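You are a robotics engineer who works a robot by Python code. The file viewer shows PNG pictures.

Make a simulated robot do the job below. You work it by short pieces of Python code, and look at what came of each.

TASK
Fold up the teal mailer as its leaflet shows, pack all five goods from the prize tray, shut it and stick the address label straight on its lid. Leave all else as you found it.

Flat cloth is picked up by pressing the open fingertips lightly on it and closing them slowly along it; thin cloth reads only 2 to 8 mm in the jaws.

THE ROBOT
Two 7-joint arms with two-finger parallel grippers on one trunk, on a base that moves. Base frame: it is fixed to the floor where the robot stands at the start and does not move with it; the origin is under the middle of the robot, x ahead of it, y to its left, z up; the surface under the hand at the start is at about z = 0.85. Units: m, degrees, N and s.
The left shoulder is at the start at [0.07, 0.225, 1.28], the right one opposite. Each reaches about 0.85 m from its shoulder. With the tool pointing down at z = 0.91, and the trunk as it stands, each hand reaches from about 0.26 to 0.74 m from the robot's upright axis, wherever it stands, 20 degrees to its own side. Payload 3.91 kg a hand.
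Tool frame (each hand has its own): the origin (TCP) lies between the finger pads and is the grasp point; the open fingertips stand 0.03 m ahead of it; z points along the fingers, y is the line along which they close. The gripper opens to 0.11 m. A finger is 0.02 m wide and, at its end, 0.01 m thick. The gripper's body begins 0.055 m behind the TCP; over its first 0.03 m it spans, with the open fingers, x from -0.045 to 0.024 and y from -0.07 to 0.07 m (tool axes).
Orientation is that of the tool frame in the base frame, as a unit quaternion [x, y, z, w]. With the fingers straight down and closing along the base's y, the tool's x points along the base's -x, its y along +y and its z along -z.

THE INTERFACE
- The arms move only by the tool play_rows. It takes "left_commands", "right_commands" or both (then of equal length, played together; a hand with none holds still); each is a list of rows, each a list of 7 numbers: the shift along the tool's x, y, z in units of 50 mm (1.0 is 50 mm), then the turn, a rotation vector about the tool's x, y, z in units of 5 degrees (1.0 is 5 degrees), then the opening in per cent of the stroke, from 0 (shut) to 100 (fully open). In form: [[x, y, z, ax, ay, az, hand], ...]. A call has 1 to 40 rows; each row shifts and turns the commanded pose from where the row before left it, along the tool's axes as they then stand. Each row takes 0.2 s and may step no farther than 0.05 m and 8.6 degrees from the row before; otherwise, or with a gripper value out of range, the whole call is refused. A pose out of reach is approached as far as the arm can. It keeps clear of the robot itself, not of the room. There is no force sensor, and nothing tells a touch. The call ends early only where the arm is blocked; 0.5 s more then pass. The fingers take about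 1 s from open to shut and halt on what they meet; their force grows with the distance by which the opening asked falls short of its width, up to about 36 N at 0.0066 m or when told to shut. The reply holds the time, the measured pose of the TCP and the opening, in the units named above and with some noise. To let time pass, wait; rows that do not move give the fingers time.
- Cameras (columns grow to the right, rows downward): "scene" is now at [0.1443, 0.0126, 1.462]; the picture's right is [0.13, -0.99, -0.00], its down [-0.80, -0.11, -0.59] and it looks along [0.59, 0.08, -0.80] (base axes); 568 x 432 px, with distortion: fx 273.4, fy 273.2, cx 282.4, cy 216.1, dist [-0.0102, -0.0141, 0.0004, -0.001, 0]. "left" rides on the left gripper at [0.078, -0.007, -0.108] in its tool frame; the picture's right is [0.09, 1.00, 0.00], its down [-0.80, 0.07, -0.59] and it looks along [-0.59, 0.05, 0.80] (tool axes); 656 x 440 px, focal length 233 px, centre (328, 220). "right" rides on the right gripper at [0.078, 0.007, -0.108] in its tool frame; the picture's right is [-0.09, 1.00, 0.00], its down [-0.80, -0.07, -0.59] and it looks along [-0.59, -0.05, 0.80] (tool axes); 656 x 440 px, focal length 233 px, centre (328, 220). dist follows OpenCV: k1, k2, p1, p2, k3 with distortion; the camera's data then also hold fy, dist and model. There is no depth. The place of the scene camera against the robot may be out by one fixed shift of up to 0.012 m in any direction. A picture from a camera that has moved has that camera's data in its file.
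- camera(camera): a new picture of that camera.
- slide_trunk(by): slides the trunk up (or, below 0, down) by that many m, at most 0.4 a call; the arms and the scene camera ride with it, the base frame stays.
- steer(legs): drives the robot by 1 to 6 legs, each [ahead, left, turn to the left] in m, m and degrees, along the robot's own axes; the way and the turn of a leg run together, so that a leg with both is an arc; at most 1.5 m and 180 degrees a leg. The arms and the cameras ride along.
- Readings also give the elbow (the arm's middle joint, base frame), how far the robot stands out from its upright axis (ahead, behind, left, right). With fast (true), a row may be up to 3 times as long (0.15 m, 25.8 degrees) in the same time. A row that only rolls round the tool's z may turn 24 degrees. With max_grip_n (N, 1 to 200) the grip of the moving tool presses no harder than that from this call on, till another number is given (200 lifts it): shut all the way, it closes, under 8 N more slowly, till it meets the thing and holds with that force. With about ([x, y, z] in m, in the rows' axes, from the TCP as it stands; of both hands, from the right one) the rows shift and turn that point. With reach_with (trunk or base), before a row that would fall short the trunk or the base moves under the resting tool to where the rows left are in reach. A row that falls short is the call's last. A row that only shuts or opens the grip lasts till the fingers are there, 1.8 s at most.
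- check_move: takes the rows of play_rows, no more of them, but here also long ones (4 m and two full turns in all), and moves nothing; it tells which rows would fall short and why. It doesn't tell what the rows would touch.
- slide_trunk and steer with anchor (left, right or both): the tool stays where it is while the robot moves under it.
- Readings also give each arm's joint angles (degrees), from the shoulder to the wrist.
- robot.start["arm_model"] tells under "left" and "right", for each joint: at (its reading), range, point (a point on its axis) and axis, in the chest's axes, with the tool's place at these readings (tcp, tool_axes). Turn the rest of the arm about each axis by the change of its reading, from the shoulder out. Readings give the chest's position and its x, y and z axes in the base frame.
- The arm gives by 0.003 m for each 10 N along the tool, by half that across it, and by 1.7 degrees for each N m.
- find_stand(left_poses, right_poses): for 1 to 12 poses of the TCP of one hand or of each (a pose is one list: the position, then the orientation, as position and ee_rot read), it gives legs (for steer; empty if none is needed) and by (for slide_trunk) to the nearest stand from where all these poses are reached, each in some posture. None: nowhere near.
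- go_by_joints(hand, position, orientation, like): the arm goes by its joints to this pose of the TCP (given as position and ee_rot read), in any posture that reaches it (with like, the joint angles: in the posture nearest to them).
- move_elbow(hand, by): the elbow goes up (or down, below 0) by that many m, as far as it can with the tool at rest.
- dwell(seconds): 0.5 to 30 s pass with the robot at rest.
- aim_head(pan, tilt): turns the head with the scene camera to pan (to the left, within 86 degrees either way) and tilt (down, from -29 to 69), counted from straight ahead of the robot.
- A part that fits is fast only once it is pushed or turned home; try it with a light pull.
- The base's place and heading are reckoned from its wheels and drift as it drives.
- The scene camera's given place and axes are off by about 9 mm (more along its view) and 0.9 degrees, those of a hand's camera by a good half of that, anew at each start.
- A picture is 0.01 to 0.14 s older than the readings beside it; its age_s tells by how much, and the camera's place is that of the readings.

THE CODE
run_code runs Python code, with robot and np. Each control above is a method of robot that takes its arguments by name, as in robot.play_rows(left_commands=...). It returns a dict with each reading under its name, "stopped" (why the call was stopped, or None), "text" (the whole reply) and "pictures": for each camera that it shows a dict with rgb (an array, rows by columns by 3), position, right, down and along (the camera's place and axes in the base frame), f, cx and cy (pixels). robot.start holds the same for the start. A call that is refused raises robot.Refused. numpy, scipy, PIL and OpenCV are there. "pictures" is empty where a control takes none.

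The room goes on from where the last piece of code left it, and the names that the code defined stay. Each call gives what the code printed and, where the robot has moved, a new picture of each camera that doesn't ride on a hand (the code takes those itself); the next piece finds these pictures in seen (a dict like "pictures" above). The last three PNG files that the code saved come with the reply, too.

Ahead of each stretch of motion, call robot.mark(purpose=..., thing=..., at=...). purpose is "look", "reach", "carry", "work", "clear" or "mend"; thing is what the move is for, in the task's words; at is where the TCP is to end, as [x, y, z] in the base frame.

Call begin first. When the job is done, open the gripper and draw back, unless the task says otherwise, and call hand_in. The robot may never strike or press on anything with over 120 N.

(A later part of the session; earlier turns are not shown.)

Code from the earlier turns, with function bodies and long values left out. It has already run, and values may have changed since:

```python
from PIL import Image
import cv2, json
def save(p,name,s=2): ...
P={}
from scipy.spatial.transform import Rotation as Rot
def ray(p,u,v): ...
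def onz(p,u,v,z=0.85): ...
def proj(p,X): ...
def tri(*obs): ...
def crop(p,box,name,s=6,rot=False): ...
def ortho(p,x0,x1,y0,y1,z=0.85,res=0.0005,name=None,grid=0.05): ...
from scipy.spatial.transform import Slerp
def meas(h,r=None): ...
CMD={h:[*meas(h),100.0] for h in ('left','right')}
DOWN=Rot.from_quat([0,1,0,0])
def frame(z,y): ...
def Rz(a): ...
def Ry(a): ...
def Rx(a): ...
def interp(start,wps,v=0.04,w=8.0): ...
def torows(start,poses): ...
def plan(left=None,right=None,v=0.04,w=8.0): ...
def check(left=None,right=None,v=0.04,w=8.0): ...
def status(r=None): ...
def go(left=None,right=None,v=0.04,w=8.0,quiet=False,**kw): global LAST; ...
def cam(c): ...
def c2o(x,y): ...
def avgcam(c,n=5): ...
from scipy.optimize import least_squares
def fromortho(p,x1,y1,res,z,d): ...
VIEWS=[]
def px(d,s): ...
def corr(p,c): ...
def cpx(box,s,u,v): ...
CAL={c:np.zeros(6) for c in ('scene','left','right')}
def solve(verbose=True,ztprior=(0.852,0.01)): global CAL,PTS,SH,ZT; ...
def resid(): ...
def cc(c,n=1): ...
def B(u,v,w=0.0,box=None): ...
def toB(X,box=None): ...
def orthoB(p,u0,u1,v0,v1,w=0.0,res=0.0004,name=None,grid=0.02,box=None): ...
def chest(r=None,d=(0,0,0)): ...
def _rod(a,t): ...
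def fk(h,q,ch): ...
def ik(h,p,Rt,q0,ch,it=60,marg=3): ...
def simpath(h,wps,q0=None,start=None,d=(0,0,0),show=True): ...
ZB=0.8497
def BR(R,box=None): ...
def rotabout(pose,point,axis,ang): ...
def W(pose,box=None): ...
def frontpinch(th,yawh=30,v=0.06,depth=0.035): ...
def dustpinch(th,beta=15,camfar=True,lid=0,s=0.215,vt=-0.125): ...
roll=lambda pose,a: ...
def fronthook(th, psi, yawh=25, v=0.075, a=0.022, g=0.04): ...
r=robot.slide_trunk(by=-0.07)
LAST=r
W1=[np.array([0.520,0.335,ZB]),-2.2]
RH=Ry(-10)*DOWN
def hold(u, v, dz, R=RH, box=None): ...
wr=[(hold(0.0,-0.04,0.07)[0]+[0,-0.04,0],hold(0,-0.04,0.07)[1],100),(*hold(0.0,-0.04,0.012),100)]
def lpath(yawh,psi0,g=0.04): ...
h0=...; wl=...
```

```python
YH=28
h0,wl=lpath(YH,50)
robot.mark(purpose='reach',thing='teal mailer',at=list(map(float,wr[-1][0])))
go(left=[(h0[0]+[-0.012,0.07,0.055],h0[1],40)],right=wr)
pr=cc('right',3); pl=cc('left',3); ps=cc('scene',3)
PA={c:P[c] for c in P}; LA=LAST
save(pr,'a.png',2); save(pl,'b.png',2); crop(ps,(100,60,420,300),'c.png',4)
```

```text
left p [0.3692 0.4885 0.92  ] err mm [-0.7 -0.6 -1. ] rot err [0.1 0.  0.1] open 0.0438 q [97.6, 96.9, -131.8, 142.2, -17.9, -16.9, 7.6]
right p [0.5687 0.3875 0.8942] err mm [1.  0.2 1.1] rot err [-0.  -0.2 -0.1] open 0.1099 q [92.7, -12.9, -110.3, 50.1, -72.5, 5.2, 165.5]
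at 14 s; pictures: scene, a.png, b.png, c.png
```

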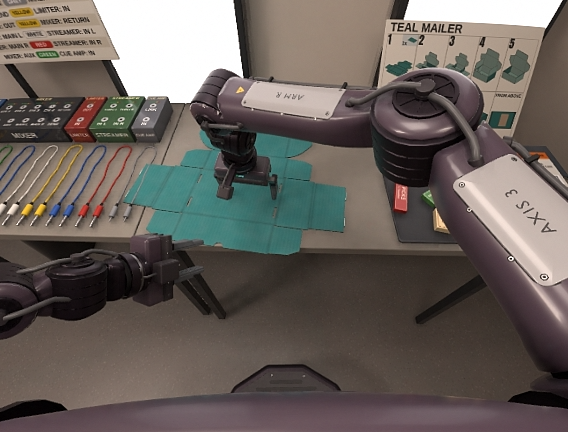

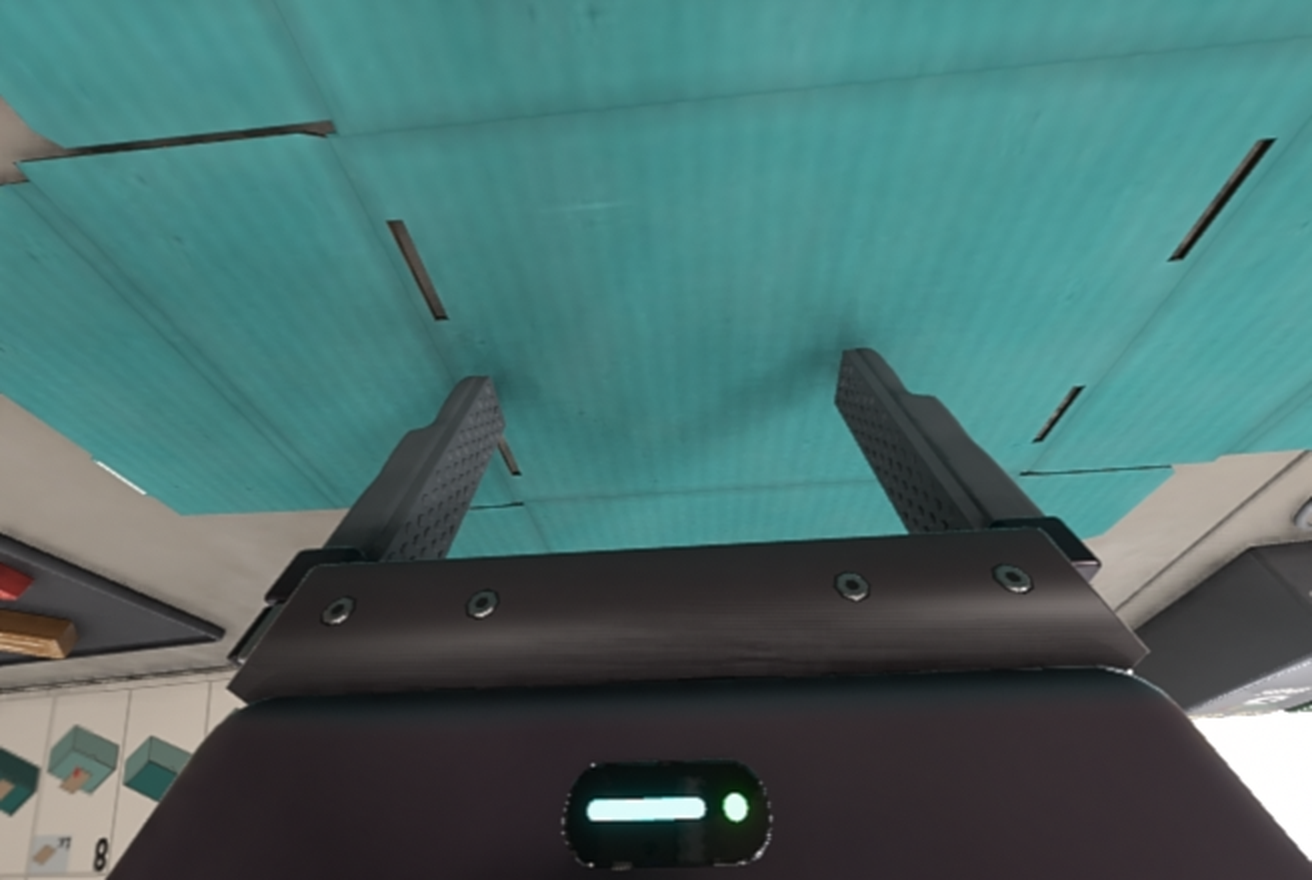

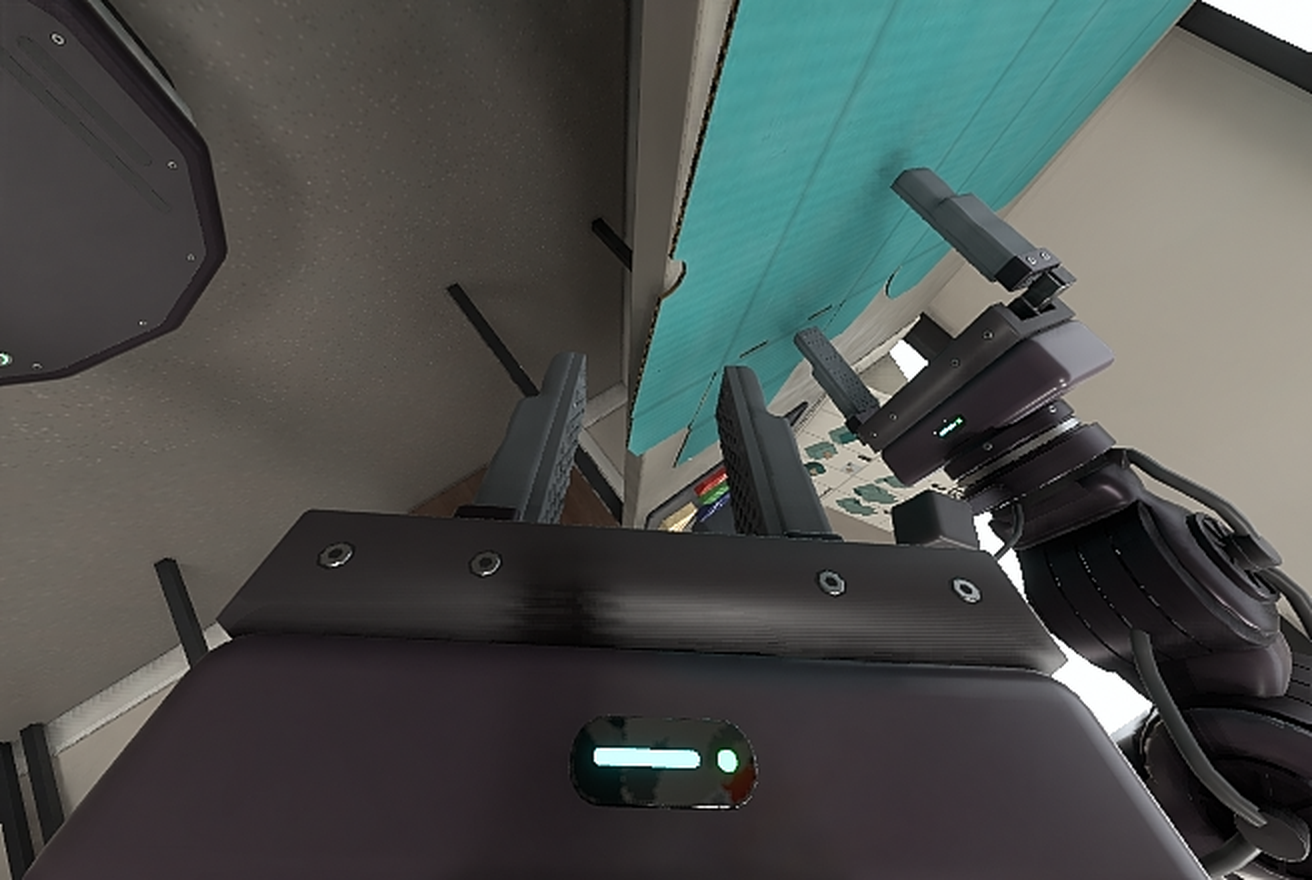

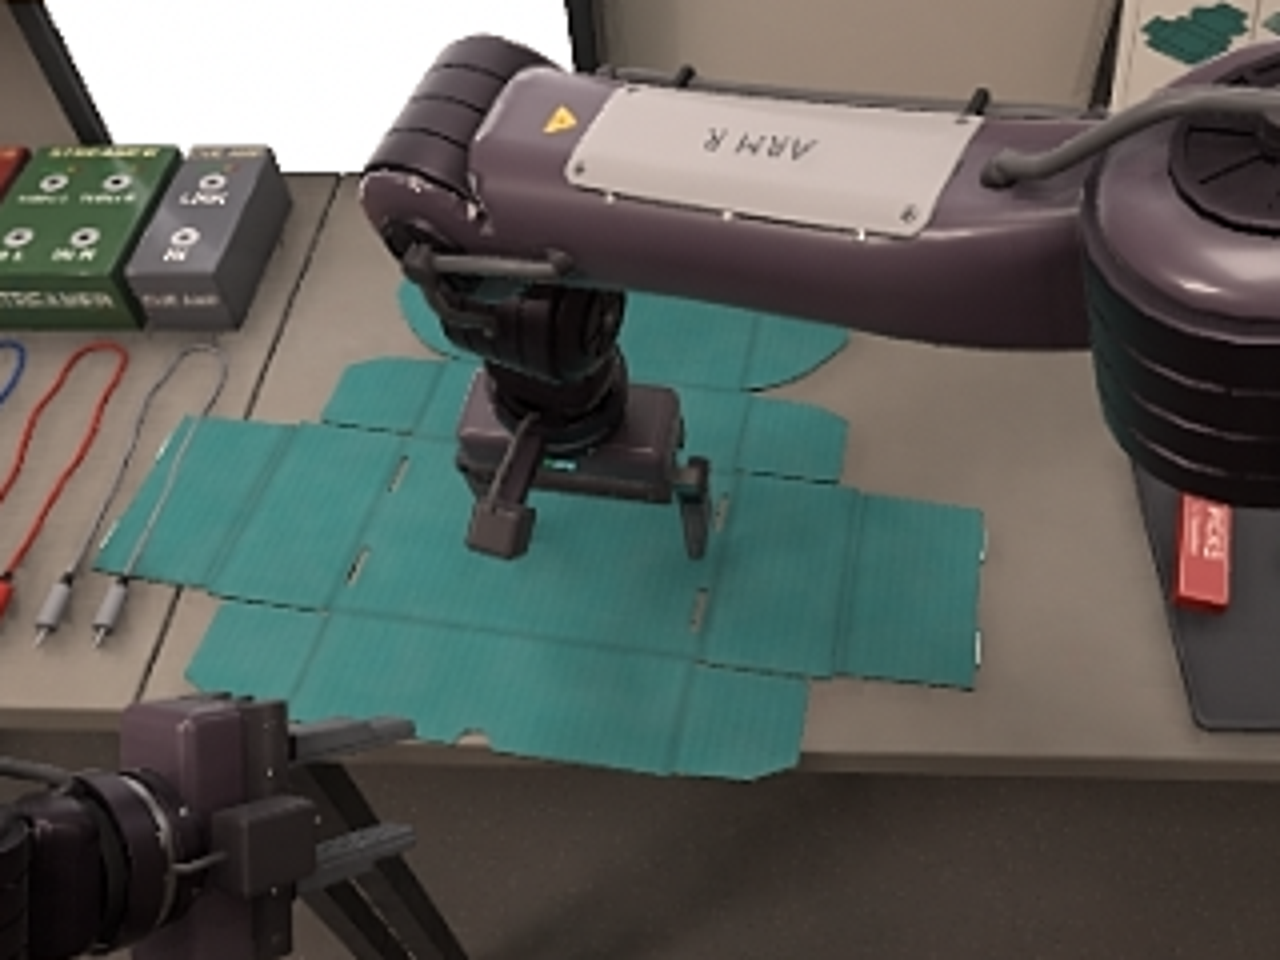

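```python
VIEWS.append(('right',PA['right'],1,px(dict(sRF=(417,270),sLF=(1222,200),sLB=(1058,414),iRB=(183,514)),2)))
VIEWS.append(('left',PA['left'],1,px(dict(sRF=(753,351),sRB=(820,313)),2)))
VIEWS.append(('scene',PA['scene'],1,{k:cpx((100,60),4,*v) for k,v in dict(sRF=(698,610),sRB=(721,513),sLF=(358,566),sLB=(398,473),iRB=(983,510),iRF=(974,688),iLB=(187,416),iLF=(95,568),eFL=(185,675),eFR=(799,764),notch=(473,730)).items()}))
solve(); resid()
cen=np.mean([PTS[k] for k in ('sRB','sRF','sLB','sLF')],0)
dv=(PTS['sLB']+PTS['sLF']+PTS['iLB']+PTS['iLF'])-(PTS['sRB']+PTS['sRF']+PTS['iRB']+PTS['iRF'])
BOX=[cen.copy(),np.degrees(np.arctan2(-dv[0],dv[1]))]; print('\n',BOX)
# panel model: name -> (parent, hinge point, hinge axis (positive = fold up), outline in flat u,v)
PAN={'base':(None,None,None,[(-.074,-.1155),(.074,-.1155),(.074,.1155),(-.074,.1155)]),
'F':('base',(-.074,0),(0,1),[(-.074,-.1125),(-.152,-.1125),(-.152,-.01),(-.142,0),(-.152,.01),(-.152,.1125),(-.074,.1125)]),
'K':('base',(.074,0),(0,-1),[(.074,-.1125),(.151,-.1125),(.151,.1125),(.074,.1125)]),
'lid':('K',(.151,0),(0,-1),[(.151,-.104),(.294,-.104),(.294,.104),(.151,.104)]),
'tuck':('lid',(.294,0),(0,-1),[(.294,-.099),(.345,-.099),(.358,-.094),(.364,-.08),(.364,.08),(.358,.094),(.345,.099),(.294,.099)])}
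for nm,s in (('L',1),('R',-1)):
    m=lambda pts:[(u,s*v) for u,v in pts]
    PAN['eF'+nm]=('F',(0,s*.1125),(s,0),m([(-.077,.1125),(-.077,.182),(-.133,.182),(-.146,.158),(-.149,.1125)]))
    PAN['eK'+nm]=('K',(0,s*.1125),(s,0),m([(.077,.1125),(.077,.182),(.133,.182),(.146,.158),(.149,.1125)]))
    PAN['o'+nm]=('base',(0,s*.1155),(s,0),m([(-.075,.1155),(-.075,.1935),(.075,.1935),(.075,.1155)]))
    PAN['s'+nm]=('o'+nm,(0,s*.1935),(s,0),m([(-.071,.1935),(-.071,.2),(.071,.2),(.071,.1935)]))
    PAN['i'+nm]=('s'+nm,(0,s*.2),(s,0),m([(-.071,.2),(-.068,.276),(-.051,.276),(-.05,.279),(-.028,.279),(-.027,.276),(.027,.276),(.028,.279),(.05,.279),(.051,.276),(.068,.276),(.071,.2)]))
    PAN['d'+nm]=('lid',(0,s*.104),(s,0),m([(.152,.104),(.158,.124),(.17,.141),(.19,.158),(.215,.173),(.262,.173),(.286,.104)]))
ANG={k:0.0 for k in PAN}
def ptf(name,ang):
    par,hp,ax,_=PAN[name]
    if par is None: return np.eye(3),np.zeros(3)
    R,t=ptf(par,ang); Q=_rod(np.array([*ax,0.]),np.radians(ang.get(name,0))); h=np.array([*hp,0.])
    return R@Q,t+R@(h-Q@h)
def pp(name,uv,ang=None,box=None,tilt=None):
    R,t=ptf(name,ang or ANG); X=np.atleast_2d(np.array(uv,float))
    if X.shape[1]==2: X=np.c_[X,np.zeros(len(X))]
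    X=X@R.T+t
    if tilt is not None: X=np.array([rotabout((x,DOWN),*tilt)[0] for x in X])
    c,y=box or BOX; return c+Rz(y).apply(X)
def overlay(p,name,box=None,s=3,ang=None,bx=None,tilt=None,only=None,gain=1.0,rot=False,pts=None):
    bx=bx or (0,0,p['rgb'].shape[1],p['rgb'].shape[0])
    im=np.array(Image.fromarray(p['rgb']).crop(bx).resize(((bx[2]-bx[0])*s,(bx[3]-bx[1])*s),Image.BICUBIC))
    im=np.clip(im*float(gain),0,255).astype(np.uint8)
    def draw(X,col):
        for a,b in zip(X,np.roll(X,-1,0)):
            n=max(2,int(np.linalg.norm(a-b)/0.004)); Y=np.linspace(a,b,n); Y=Y[(Y-p['position'])@p['along']>0.02]
            if len(Y)==0: continue
            for u,v in (proj(p,Y)-bx[:2]+0.5)*s-0.5:
                if 0<=u<im.shape[1] and 0<=v<im.shape[0]: cv2.circle(im,(int(round(u)),int(round(v))),1,col,-1)
    for k in (PAN if only is None else only): draw(pp(k,PAN[k][3],ang,box,tilt),(255,60,0))
    if only is None or 'base' in only:
        for su in (-1,1):
            for sv in (-1,1): draw(pp('base',[(su*.0235,sv*.107),(su*.0545,sv*.107),(su*.0545,sv*.112),(su*.0235,sv*.112)],ang,box,tilt),(255,255,0))
    if pts is not None:
        for u,v in (proj(p,np.array(pts))-bx[:2]+0.5)*s-0.5: cv2.drawMarker(im,(int(u),int(v)),(255,0,255),cv2.MARKER_CROSS,10,1)
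    if rot: im=im[::-1,::-1].copy()
    Image.fromarray(im).save(name)
overlay(corr(PA['right'],CAL['right']),'a.png',s=2); overlay(corr(PA['left'],CAL['left']),'b.png',s=4,bx=(280,0,620,260))
```

```text
rms 0.6157306836277459 zt 0.8499522469953266 +- 0.0006934303378770479 shift [-0.0012 -0.0025 -0.0035]
scene [ 0.5095 -3.1388 -4.6896] [ 0.455  -0.1141  1.0363] sd [1.7384 2.1134 1.1452]
left [-0.2661 -3.2299  1.837 ] [-0.3857 -0.0205  0.0952] sd [0.4401 0.4738 0.6604]
right [-4.7723 -3.6564  8.1187] [-0.0235  0.2475 -0.245 ] sd [0.4094 0.5342 0.4863]
eBR [0.6798 0.2232 0.8498] [1.2 0.9 0.9]
eFL [0.482  0.629  0.8501] [0.7 0.8 0.9]
eFR [0.4171 0.2702 0.8498] [0.6 0.8 0.9]
iLB [0.6965 0.6857 0.85  ] [1.6 1.2 1. ]
iLF [0.5619 0.7093 0.85  ] [1.1 1.1 1. ]
iRB [0.5994 0.1412 0.8492] [0.8 0.9 0.7]
iRF [0.4653 0.1654 0.8489] [0.7 0.9 0.8]
notch [0.4412 0.4526 0.8501] [0.6 0.6 0.9]
pA [ 0.4387 -0.1434  0.8628] [1.3 1.  1.2]
pB [ 0.4642 -0.0455  0.8628] [1.1 1.  1.1]
pC [ 0.5176 -0.06    0.8656] [1.2 1.  1.1]
pD [ 0.4921 -0.1578  0.8667] [1.3 1.1 1.2]
sLB [0.6384 0.5272 0.8504] [1.  0.7 0.9]
sLF [0.5611 0.5414 0.8507] [0.7 0.9 1. ]
sRB [0.6002 0.3114 0.8497] [0.8 0.8 0.8]
sRF [0.522  0.325  0.8505] [0.5 0.6 0.8]
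tc [0.4426 0.6518 0.8484] [0.9 1.2 1.6]
tc2 [ 0.4025 -0.393   0.8465] [1.8 2.7 2.6]
scene 1 sRB(0.4,0.3) sRF(0.3,0.2) sLB(0.1,-0.1) sLF(-0.0,0.1) iRB(0.1,-0.1) iRF(0.2,-0.1) iLB(0.2,-0.1) iLF(0.5,0.0) eFR(0.0,0.0) eFL(0.2,-0.0) notch(0.1,-0.1) tc(0.3,-0.2) eBR(0.0,0.1) tc2(0.4,0.1) pC(-0.3,-0.2) pD(-0.5,0.1)
left 1 sRF(-0.0,-0.1) sLB(0.3,0.1) sLF(0.4,-0.2) iRB(0.3,0.2) iRF(-0.0,0.4) iLB(0.2,-0.1) iLF(-0.0,0.1) eFR(-0.1,0.2) eFL(0.2,0.1) notch(0.3,-0.3) tc(0.2,-0.5) eBR(-0.2,-0.2)
left 0 sRB(0.1,0.1) sRF(-0.6,-0.5) sLB(-0.5,0.2) sLF(0.7,-0.1) iRB(-0.3,0.1) iRF(-0.5,0.2) eFR(-0.0,-0.2) eFL(-0.2,-0.1) notch(0.0,0.4) tc(-0.0,0.5) eBR(0.1,0.2) pA(-0.0,-0.3) pB(-0.0,-0.4) pC(-0.1,0.4) pD(-0.1,0.2)
scene 0 sRB(-0.4,0.0) sRF(-0.0,-0.0) sLB(0.2,-0.1) sLF(-0.5,0.5) iRB(0.1,-0.3) iRF(-0.2,-0.1) eFL(-0.4,0.5) eFR(0.0,-0.3) tc(-0.1,0.2) eBR(-0.1,-0.2) tc2(-0.3,0.1) pC(-0.1,-0.0) pD(0.1,0.2)
right 0 iRB(0.5,0.5) iRF(0.2,-0.5) sRB(-0.1,-0.2) tc2(0.0,0.1) pA(0.1,0.3) pB(0.1,0.3) pC(-0.2,-0.5) pD(-0.0,-0.0)
right 1 sRF(0.3,-0.1) sLF(-0.3,0.1) sLB(0.1,-0.3) iRB(-0.3,-0.3)
left 1 sRF(0.8,0.1) sRB(0.3,0.1)
scene 1 sRF(0.5,0.1) sRB(0.1,-0.1) sLF(-0.4,-0.3) sLB(0.2,0.0) iRB(-0.1,0.1) iRF(-0.1,-0.0) iLB(0.0,-0.1) iLF(-0.4,0.2) eFL(0.0,-0.2) eFR(-0.4,0.1) notch(0.4,0.2)
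left [ 0.1 -0.3]; left [0.6 0.1]; left [-0.8 -0.8]; left [-0.8  0.2]; right [-0.2 -0.1]; right [-0.3  1. ]; right [ 0.2 -0.3]; right [-0.   0.9]; scene [0.1 0. ]; scene [-0.  0.]; scene [-1.  -0.3]; 
 [array([0.5804, 0.4262, 0.8503]), np.float64(-10.104576196945423)]
at 14 s; pictures: a.png, b.png
```

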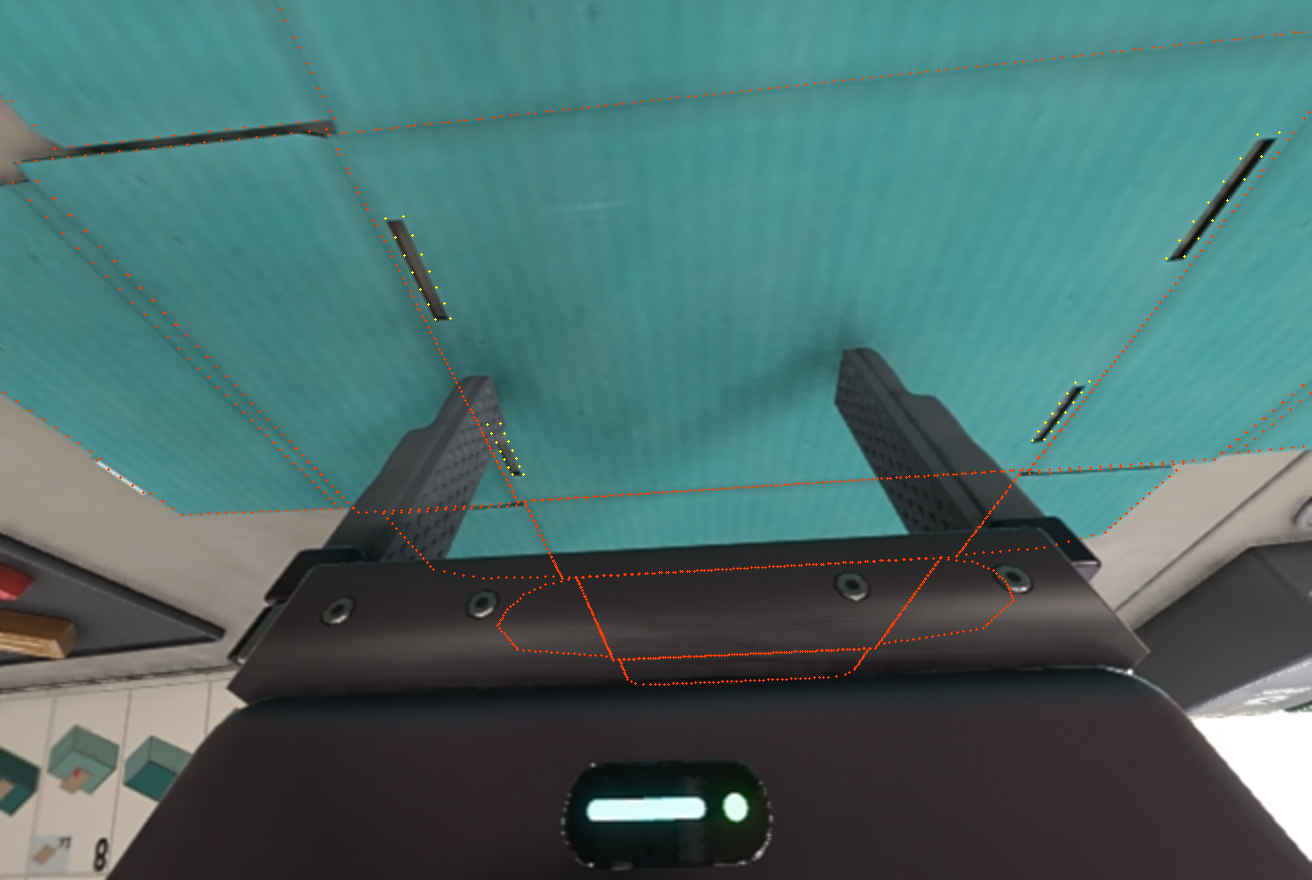

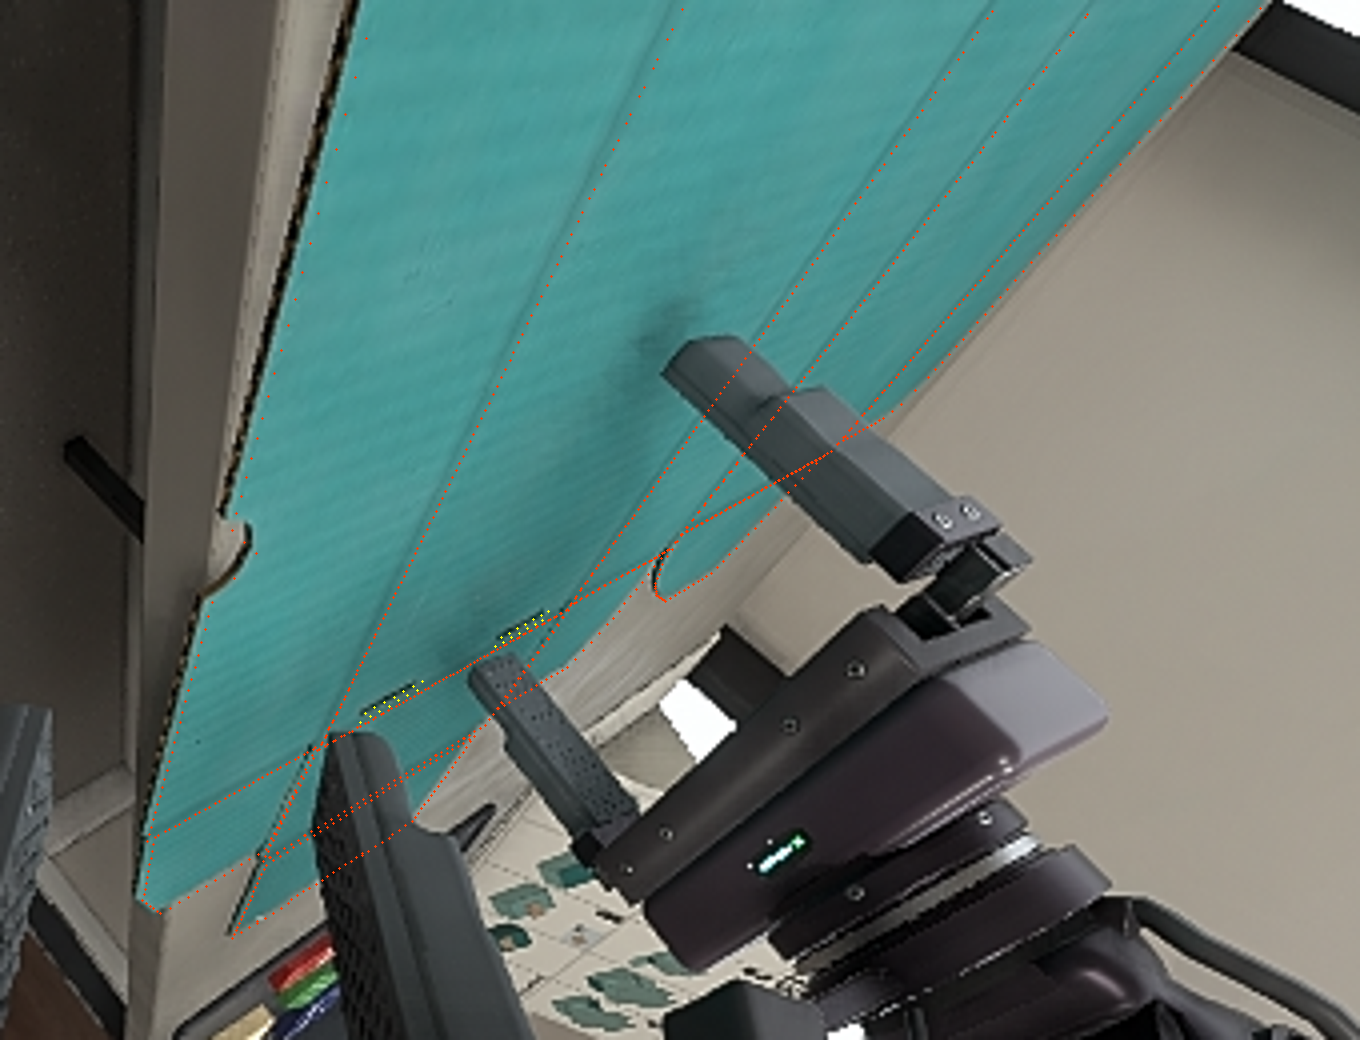

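```python
def sync(h): 
    p,R=meas(h); CMD[h][0]=p; CMD[h][1]=R
sync('right'); sync('left')
ZB=0.850; BOX[0][2]=ZB; W1[0][2]=ZB
t=hold(0.0,-0.04,-0.002)
robot.mark(purpose='reach',thing='teal mailer',at=list(map(float,t[0])))
go(right=[(*hold(0.0,-0.04,0.003),100),(*t,100,2)])
print(LAST['chest position'],LAST['chest axes'])
pl=cc('left'); overlay(pl,'b.png',s=5,bx=(380,40,560,220),only=['base'])
```

```text
left p [0.3678 0.4876 0.9201] err mm [-1.4 -0.9  0.1] rot err [0. 0. 0.] open 0.0438 q [97.6, 96.9, -131.8, 142.1, -17.8, -16.8, 7.5]
right p [0.5666 0.3875 0.884 ] err mm [-1.7 -0.3  4.7] rot err [-0.   0.2 -0.2] open 0.1098 q [91.2, -14.0, -111.0, 47.5, -71.9, 5.6, 164.3]
[0.0024, 0.3045, 1.2134] [[1.0, 0.0027, -0.0018], [-0.0027, 1.0, -0.0016], [0.0018, 0.0016, 1.0]]
at 15 s; pictures: scene, b.png
```

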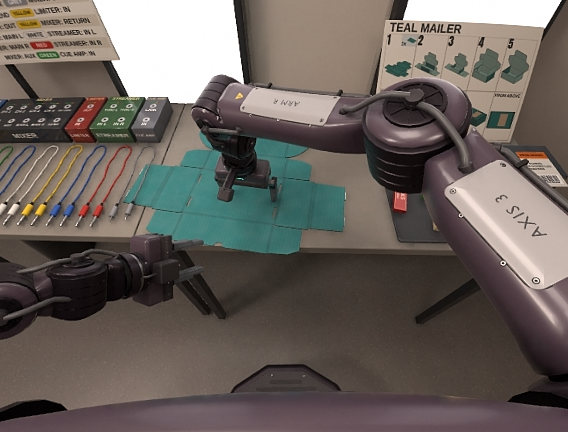

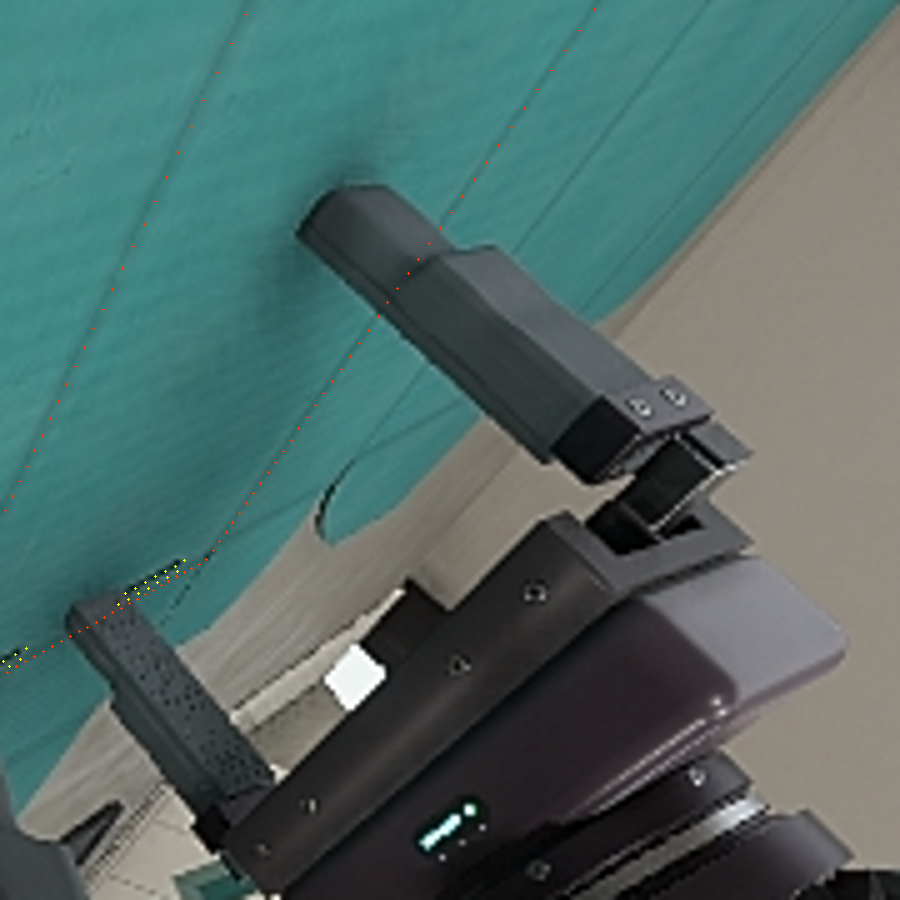

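```python
mid=[BOX[0]+[0.0,-0.05,0],BOX[1]]
t1=hold(0.0,-0.04,-0.001,box=mid); t2=hold(0.0,-0.04,-0.001,box=W1)
robot.mark(purpose='carry',thing='teal mailer',at=list(map(float,t2[0])))
go(right=[(*t1,100,4),(*t2,100,6)])
BOX=[W1[0].copy(),W1[1]]
pr=cc('right',2); pl=cc('left',2); ps=cc('scene',2)
overlay(pr,'a.png',s=2); overlay(pl,'b.png',s=3,bx=(200,0,620,280)); overlay(ps,'c.png',s=4,bx=(100,80,420,310))
```

```text
left p [0.3679 0.4894 0.92  ] err mm [-1.3  0.9  0. ] rot err [-0.1  0.1 -0. ] open 0.0438 q [97.3, 96.6, -132.3, 141.8, -17.0, -16.8, 7.0]
right p [0.5148 0.2968 0.8836] err mm [1.5 1.6 3.3] rot err [-0.1  0.  -0.2] open 0.1098 q [93.9, 10.6, -108.4, 84.0, -70.2, -4.1, 166.2]
at 18 s; pictures: scene, a.png, b.png, c.png
```

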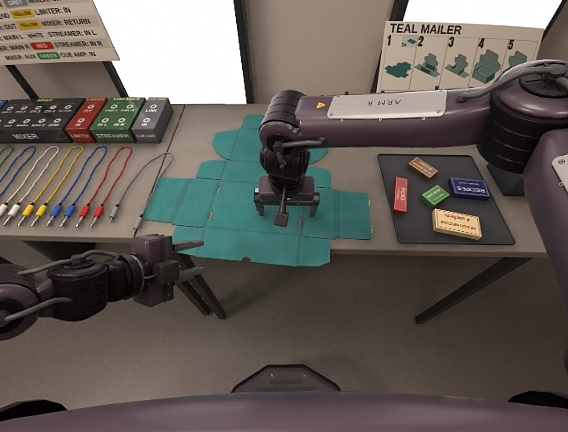

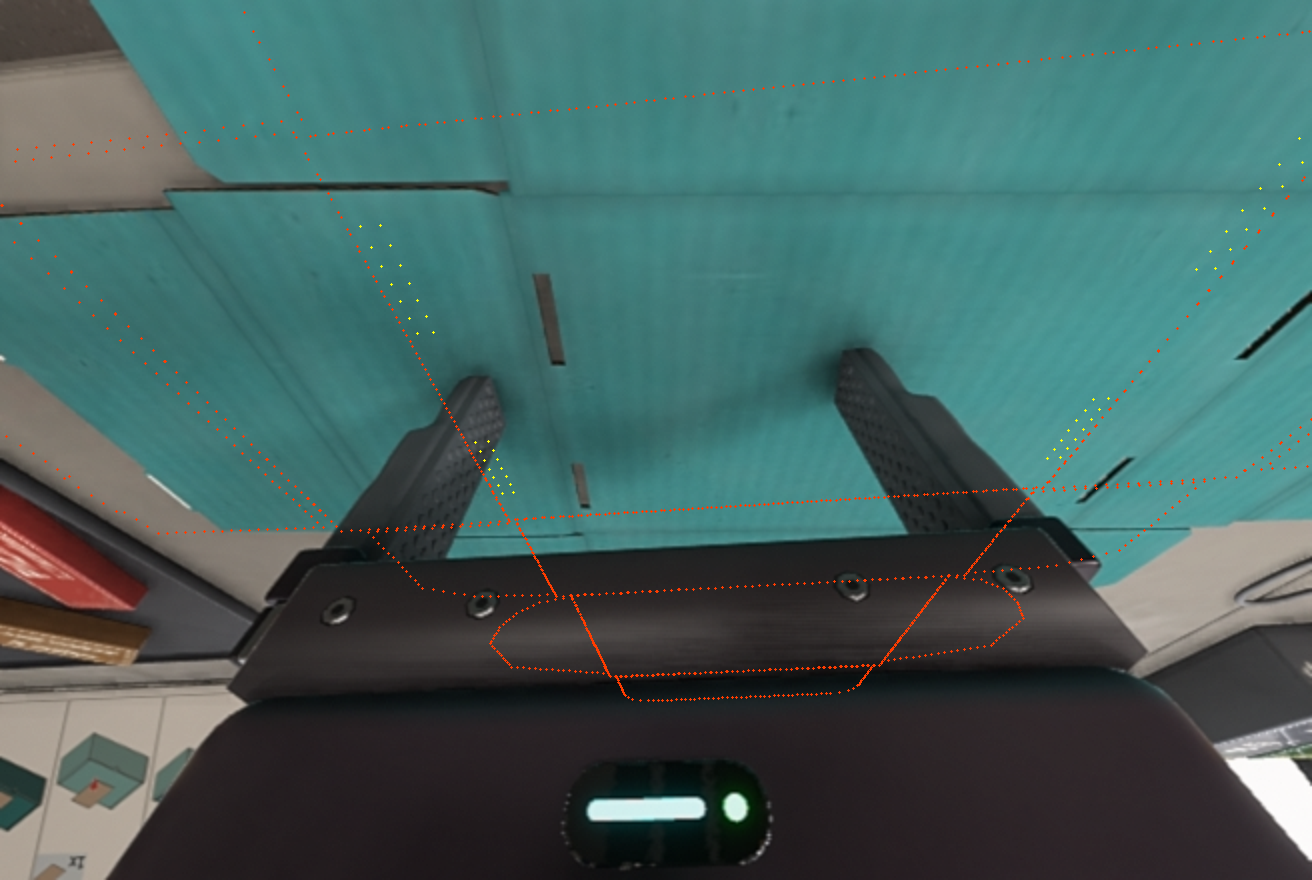

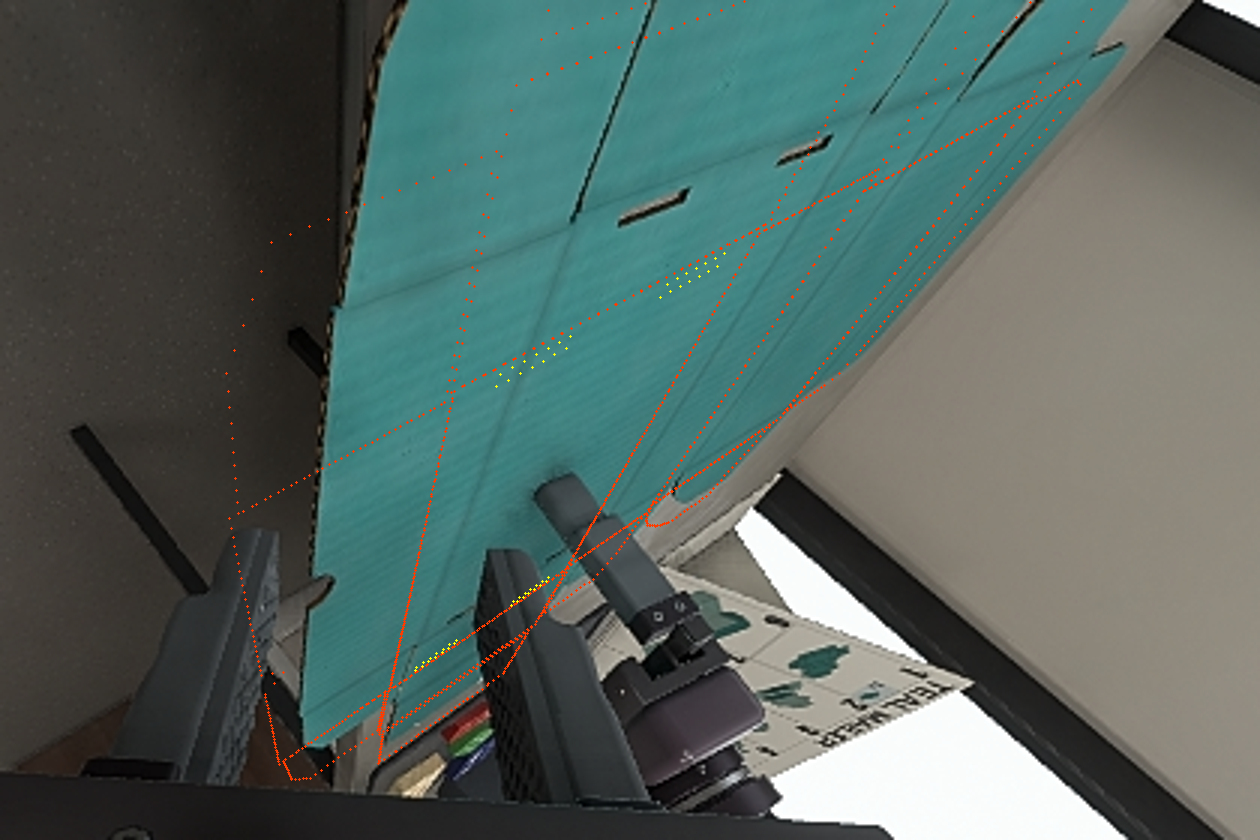

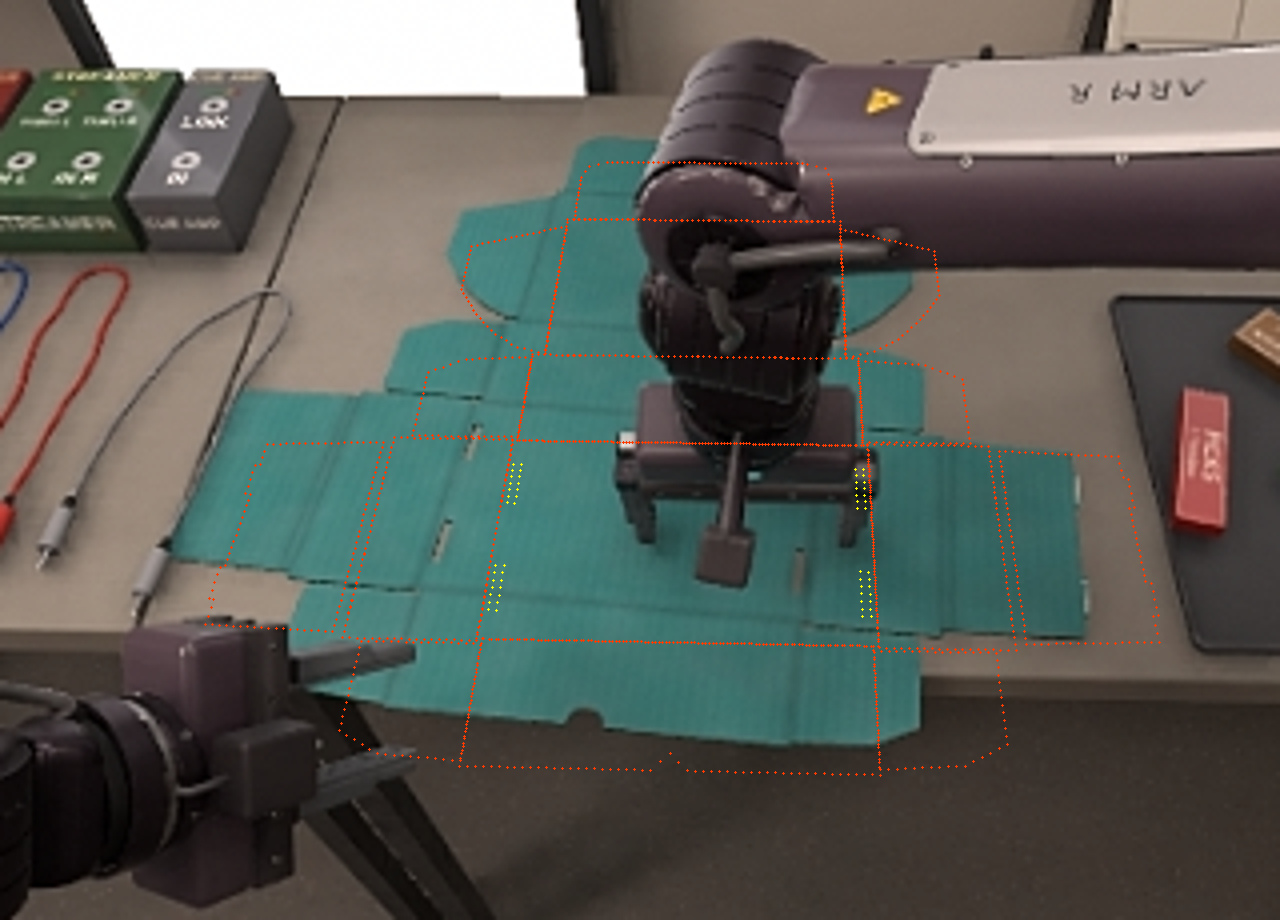

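```python
ps=cc('scene',8)
a=ortho(corr(PA['scene'],CAL['scene']),0.40,0.82,0.52,0.82,z=0.852,res=0.0004,grid=0.02)
b=ortho(ps,0.40,0.82,0.52,0.82,z=0.852,res=0.0004,grid=0.02)
Image.fromarray(np.hstack([a,b])).save('a.png')
crop(ps,(95,135,185,245),'b.png',10)
def fitbox(obs,free=(),ang=None,box=None,fitpose=True,verbose=True,z=False):
    """obs: (pic,panel,(u,v),(px,py))"""
    ang=dict(ang or ANG); box=box or BOX
    def un(x):
        a=dict(ang); a.update(zip(free,x[4:])); return a,[box[0]+np.array([x[0],x[1],x[3]])*0.001,box[1]+x[2]]
    def res(x):
        a,b=un(x); r=[proj(p,pp(n,uv,a,b))[0]-np.array(q) for p,n,uv,q in obs]
        w=0.002 if fitpose else 100
        return np.r_[np.ravel(r),x[:3]*w,x[3]*(0.002 if z else 100)]
    s=least_squares(res,np.r_[0,0,0,0,[ang[k] for k in free]],loss='soft_l1')
    a,b=un(s.x)
    if verbose: print('box',b,{k:round(a[k],1) for k in free},'res',np.round(s.fun[:-4].reshape(-1,2),1).tolist())
    return a,b
SL={'RF':(-.039,-.1094),'RB':(.039,-.1094),'LF':(-.039,.1094),'LB':(.039,.1094)}
obs=[(pr,'base',SL['RF'],cpx((0,0),2,549,319)),(pr,'base',SL['RB'],cpx((0,0),2,581,486)),(pr,'base',SL['LB'],cpx((0,0),2,1106,480)),(pl,'base',SL['LF'],cpx((200,0),3,654,207)),(pl,'base',SL['LB'],cpx((200,0),3,804,150))]
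_,BOX=fitbox(obs)
```

```text
box [array([0.5453, 0.3685, 0.85  ]), np.float64(-7.22772184521172)] {} res [[1.5, 0.1], [0.4, -0.2], [0.0, 0.5], [-0.0, 0.7], [-0.5, 1.3]]
at 18 s; pictures: a.png, b.png
```

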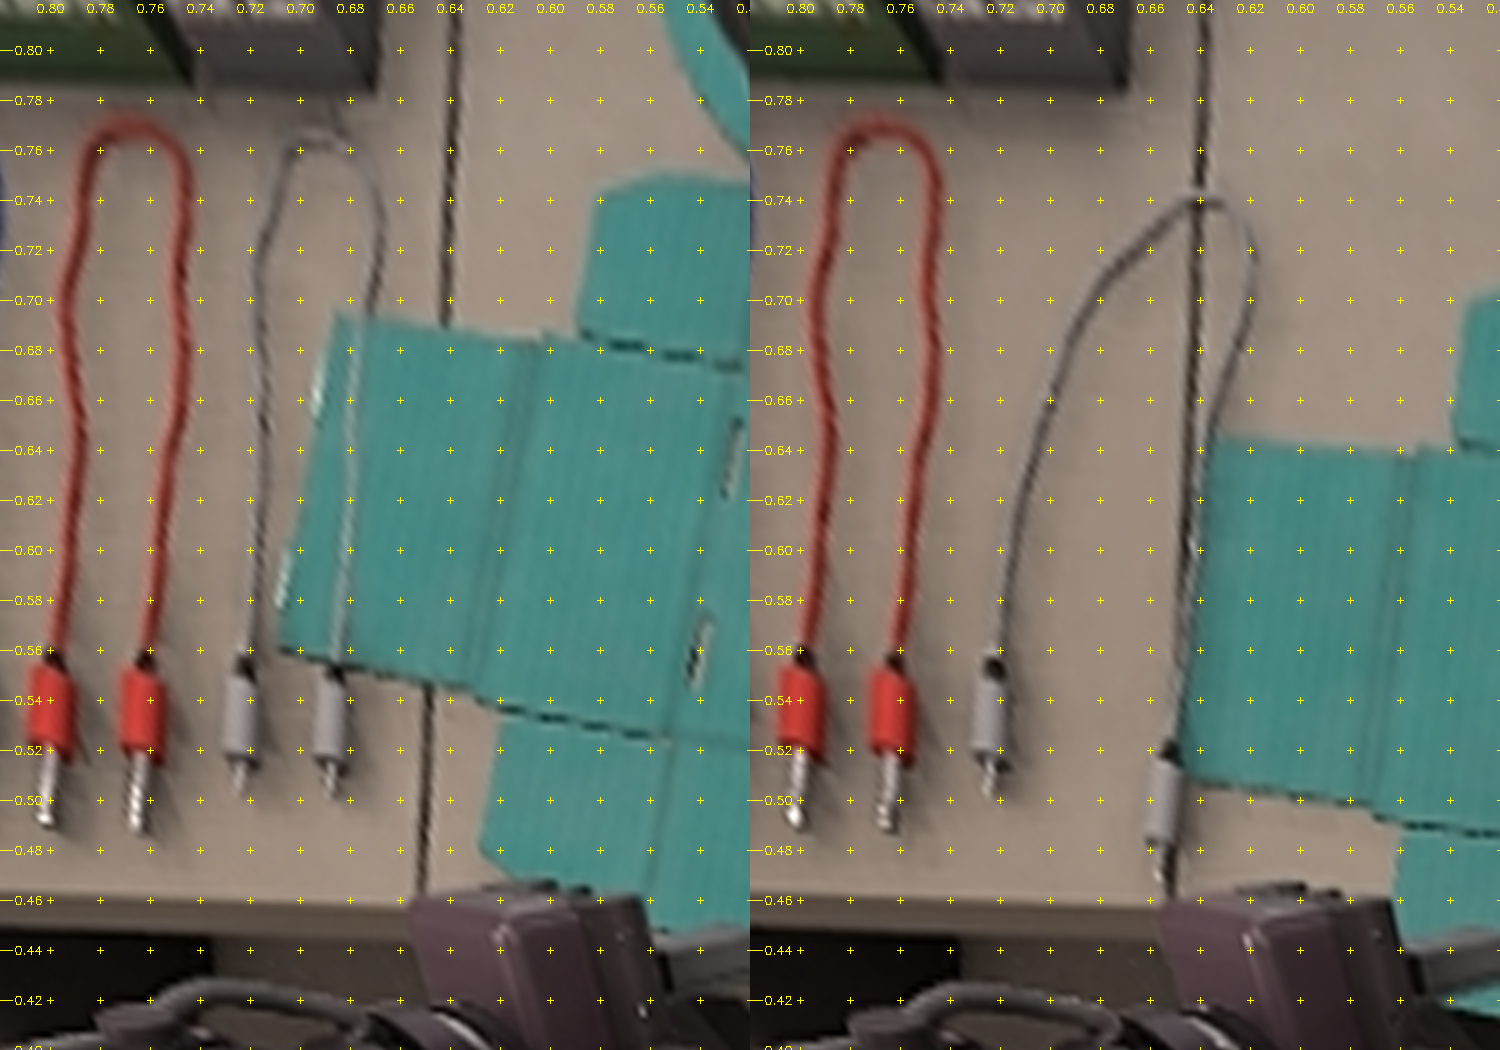

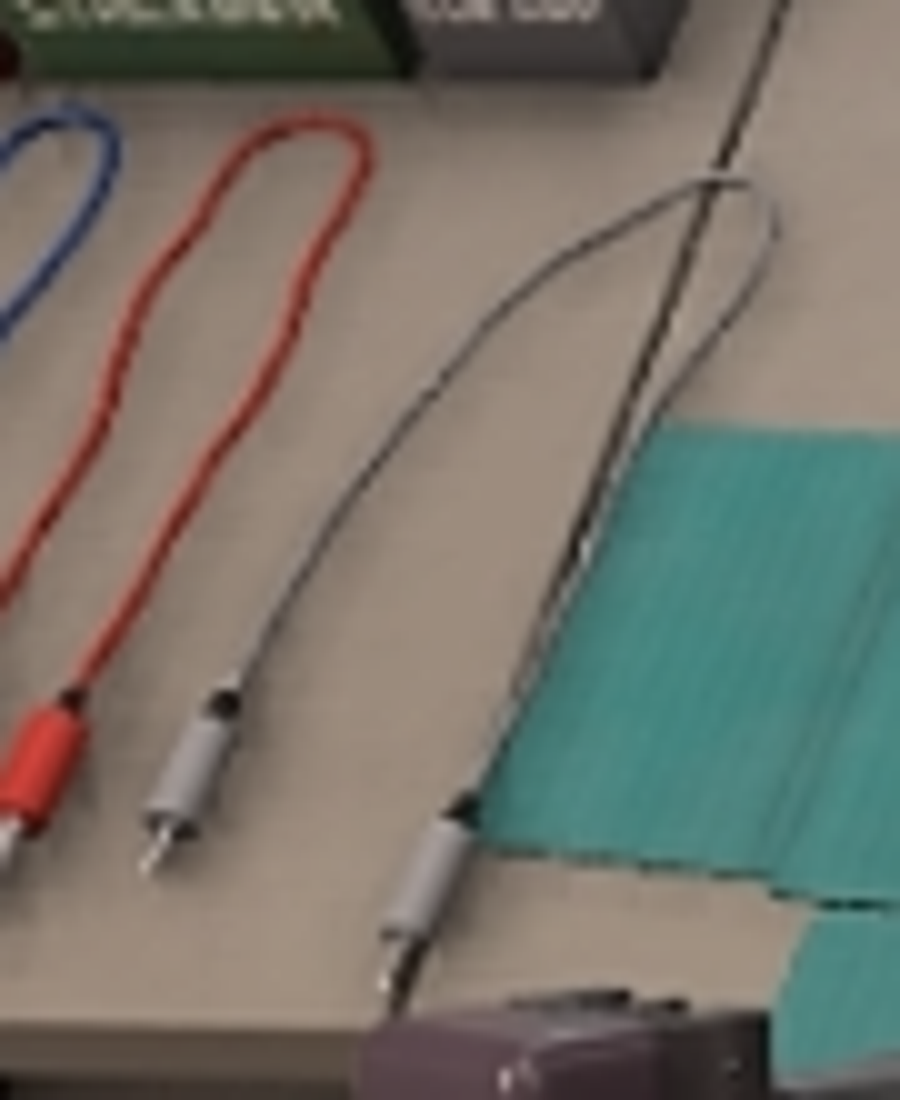

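```python
sync('left')
RP=Ry(-12)*Rz(-2)*DOWN
def tipat(X,R): return np.array(X,float)-R.apply([0,0,0.03])
wl=[([0.44,0.59,0.95],Slerp([0,1],Rot.concatenate([CMD['left'][1],RP]))(0.55),35),(tipat([0.495,0.654,0.882],RP),RP,32)]
r=check(left=wl)
if 'every row' in r['text']:
    robot.mark(purpose='mend',thing='grey lead',at=list(map(float,wl[-1][0])))
    go(left=wl)
    pl=cc('left',3); save(pl,'a.png',2)
    _=ortho(pl,0.44,0.70,0.56,0.78,z=0.856,res=0.00025,grid=0.02,name='b.png')
```

```text
every row is in reach
left p [0.4917 0.6533 0.9105] err mm [ 2.9 -0.7 -0.8] rot err [ 0.  -0.2 -0.1] open 0.035 q [100.8, 68.6, -110.7, 104.4, -68.6, -5.9, 122.5]
right p [0.5145 0.2967 0.8834] err mm [1.2 1.5 3.1] rot err [-0.1  0.  -0.2] open 0.1098 q [94.7, 10.7, -108.6, 84.8, -70.3, -3.6, 166.8]
at 21 s; pictures: scene, a.png, b.png
```

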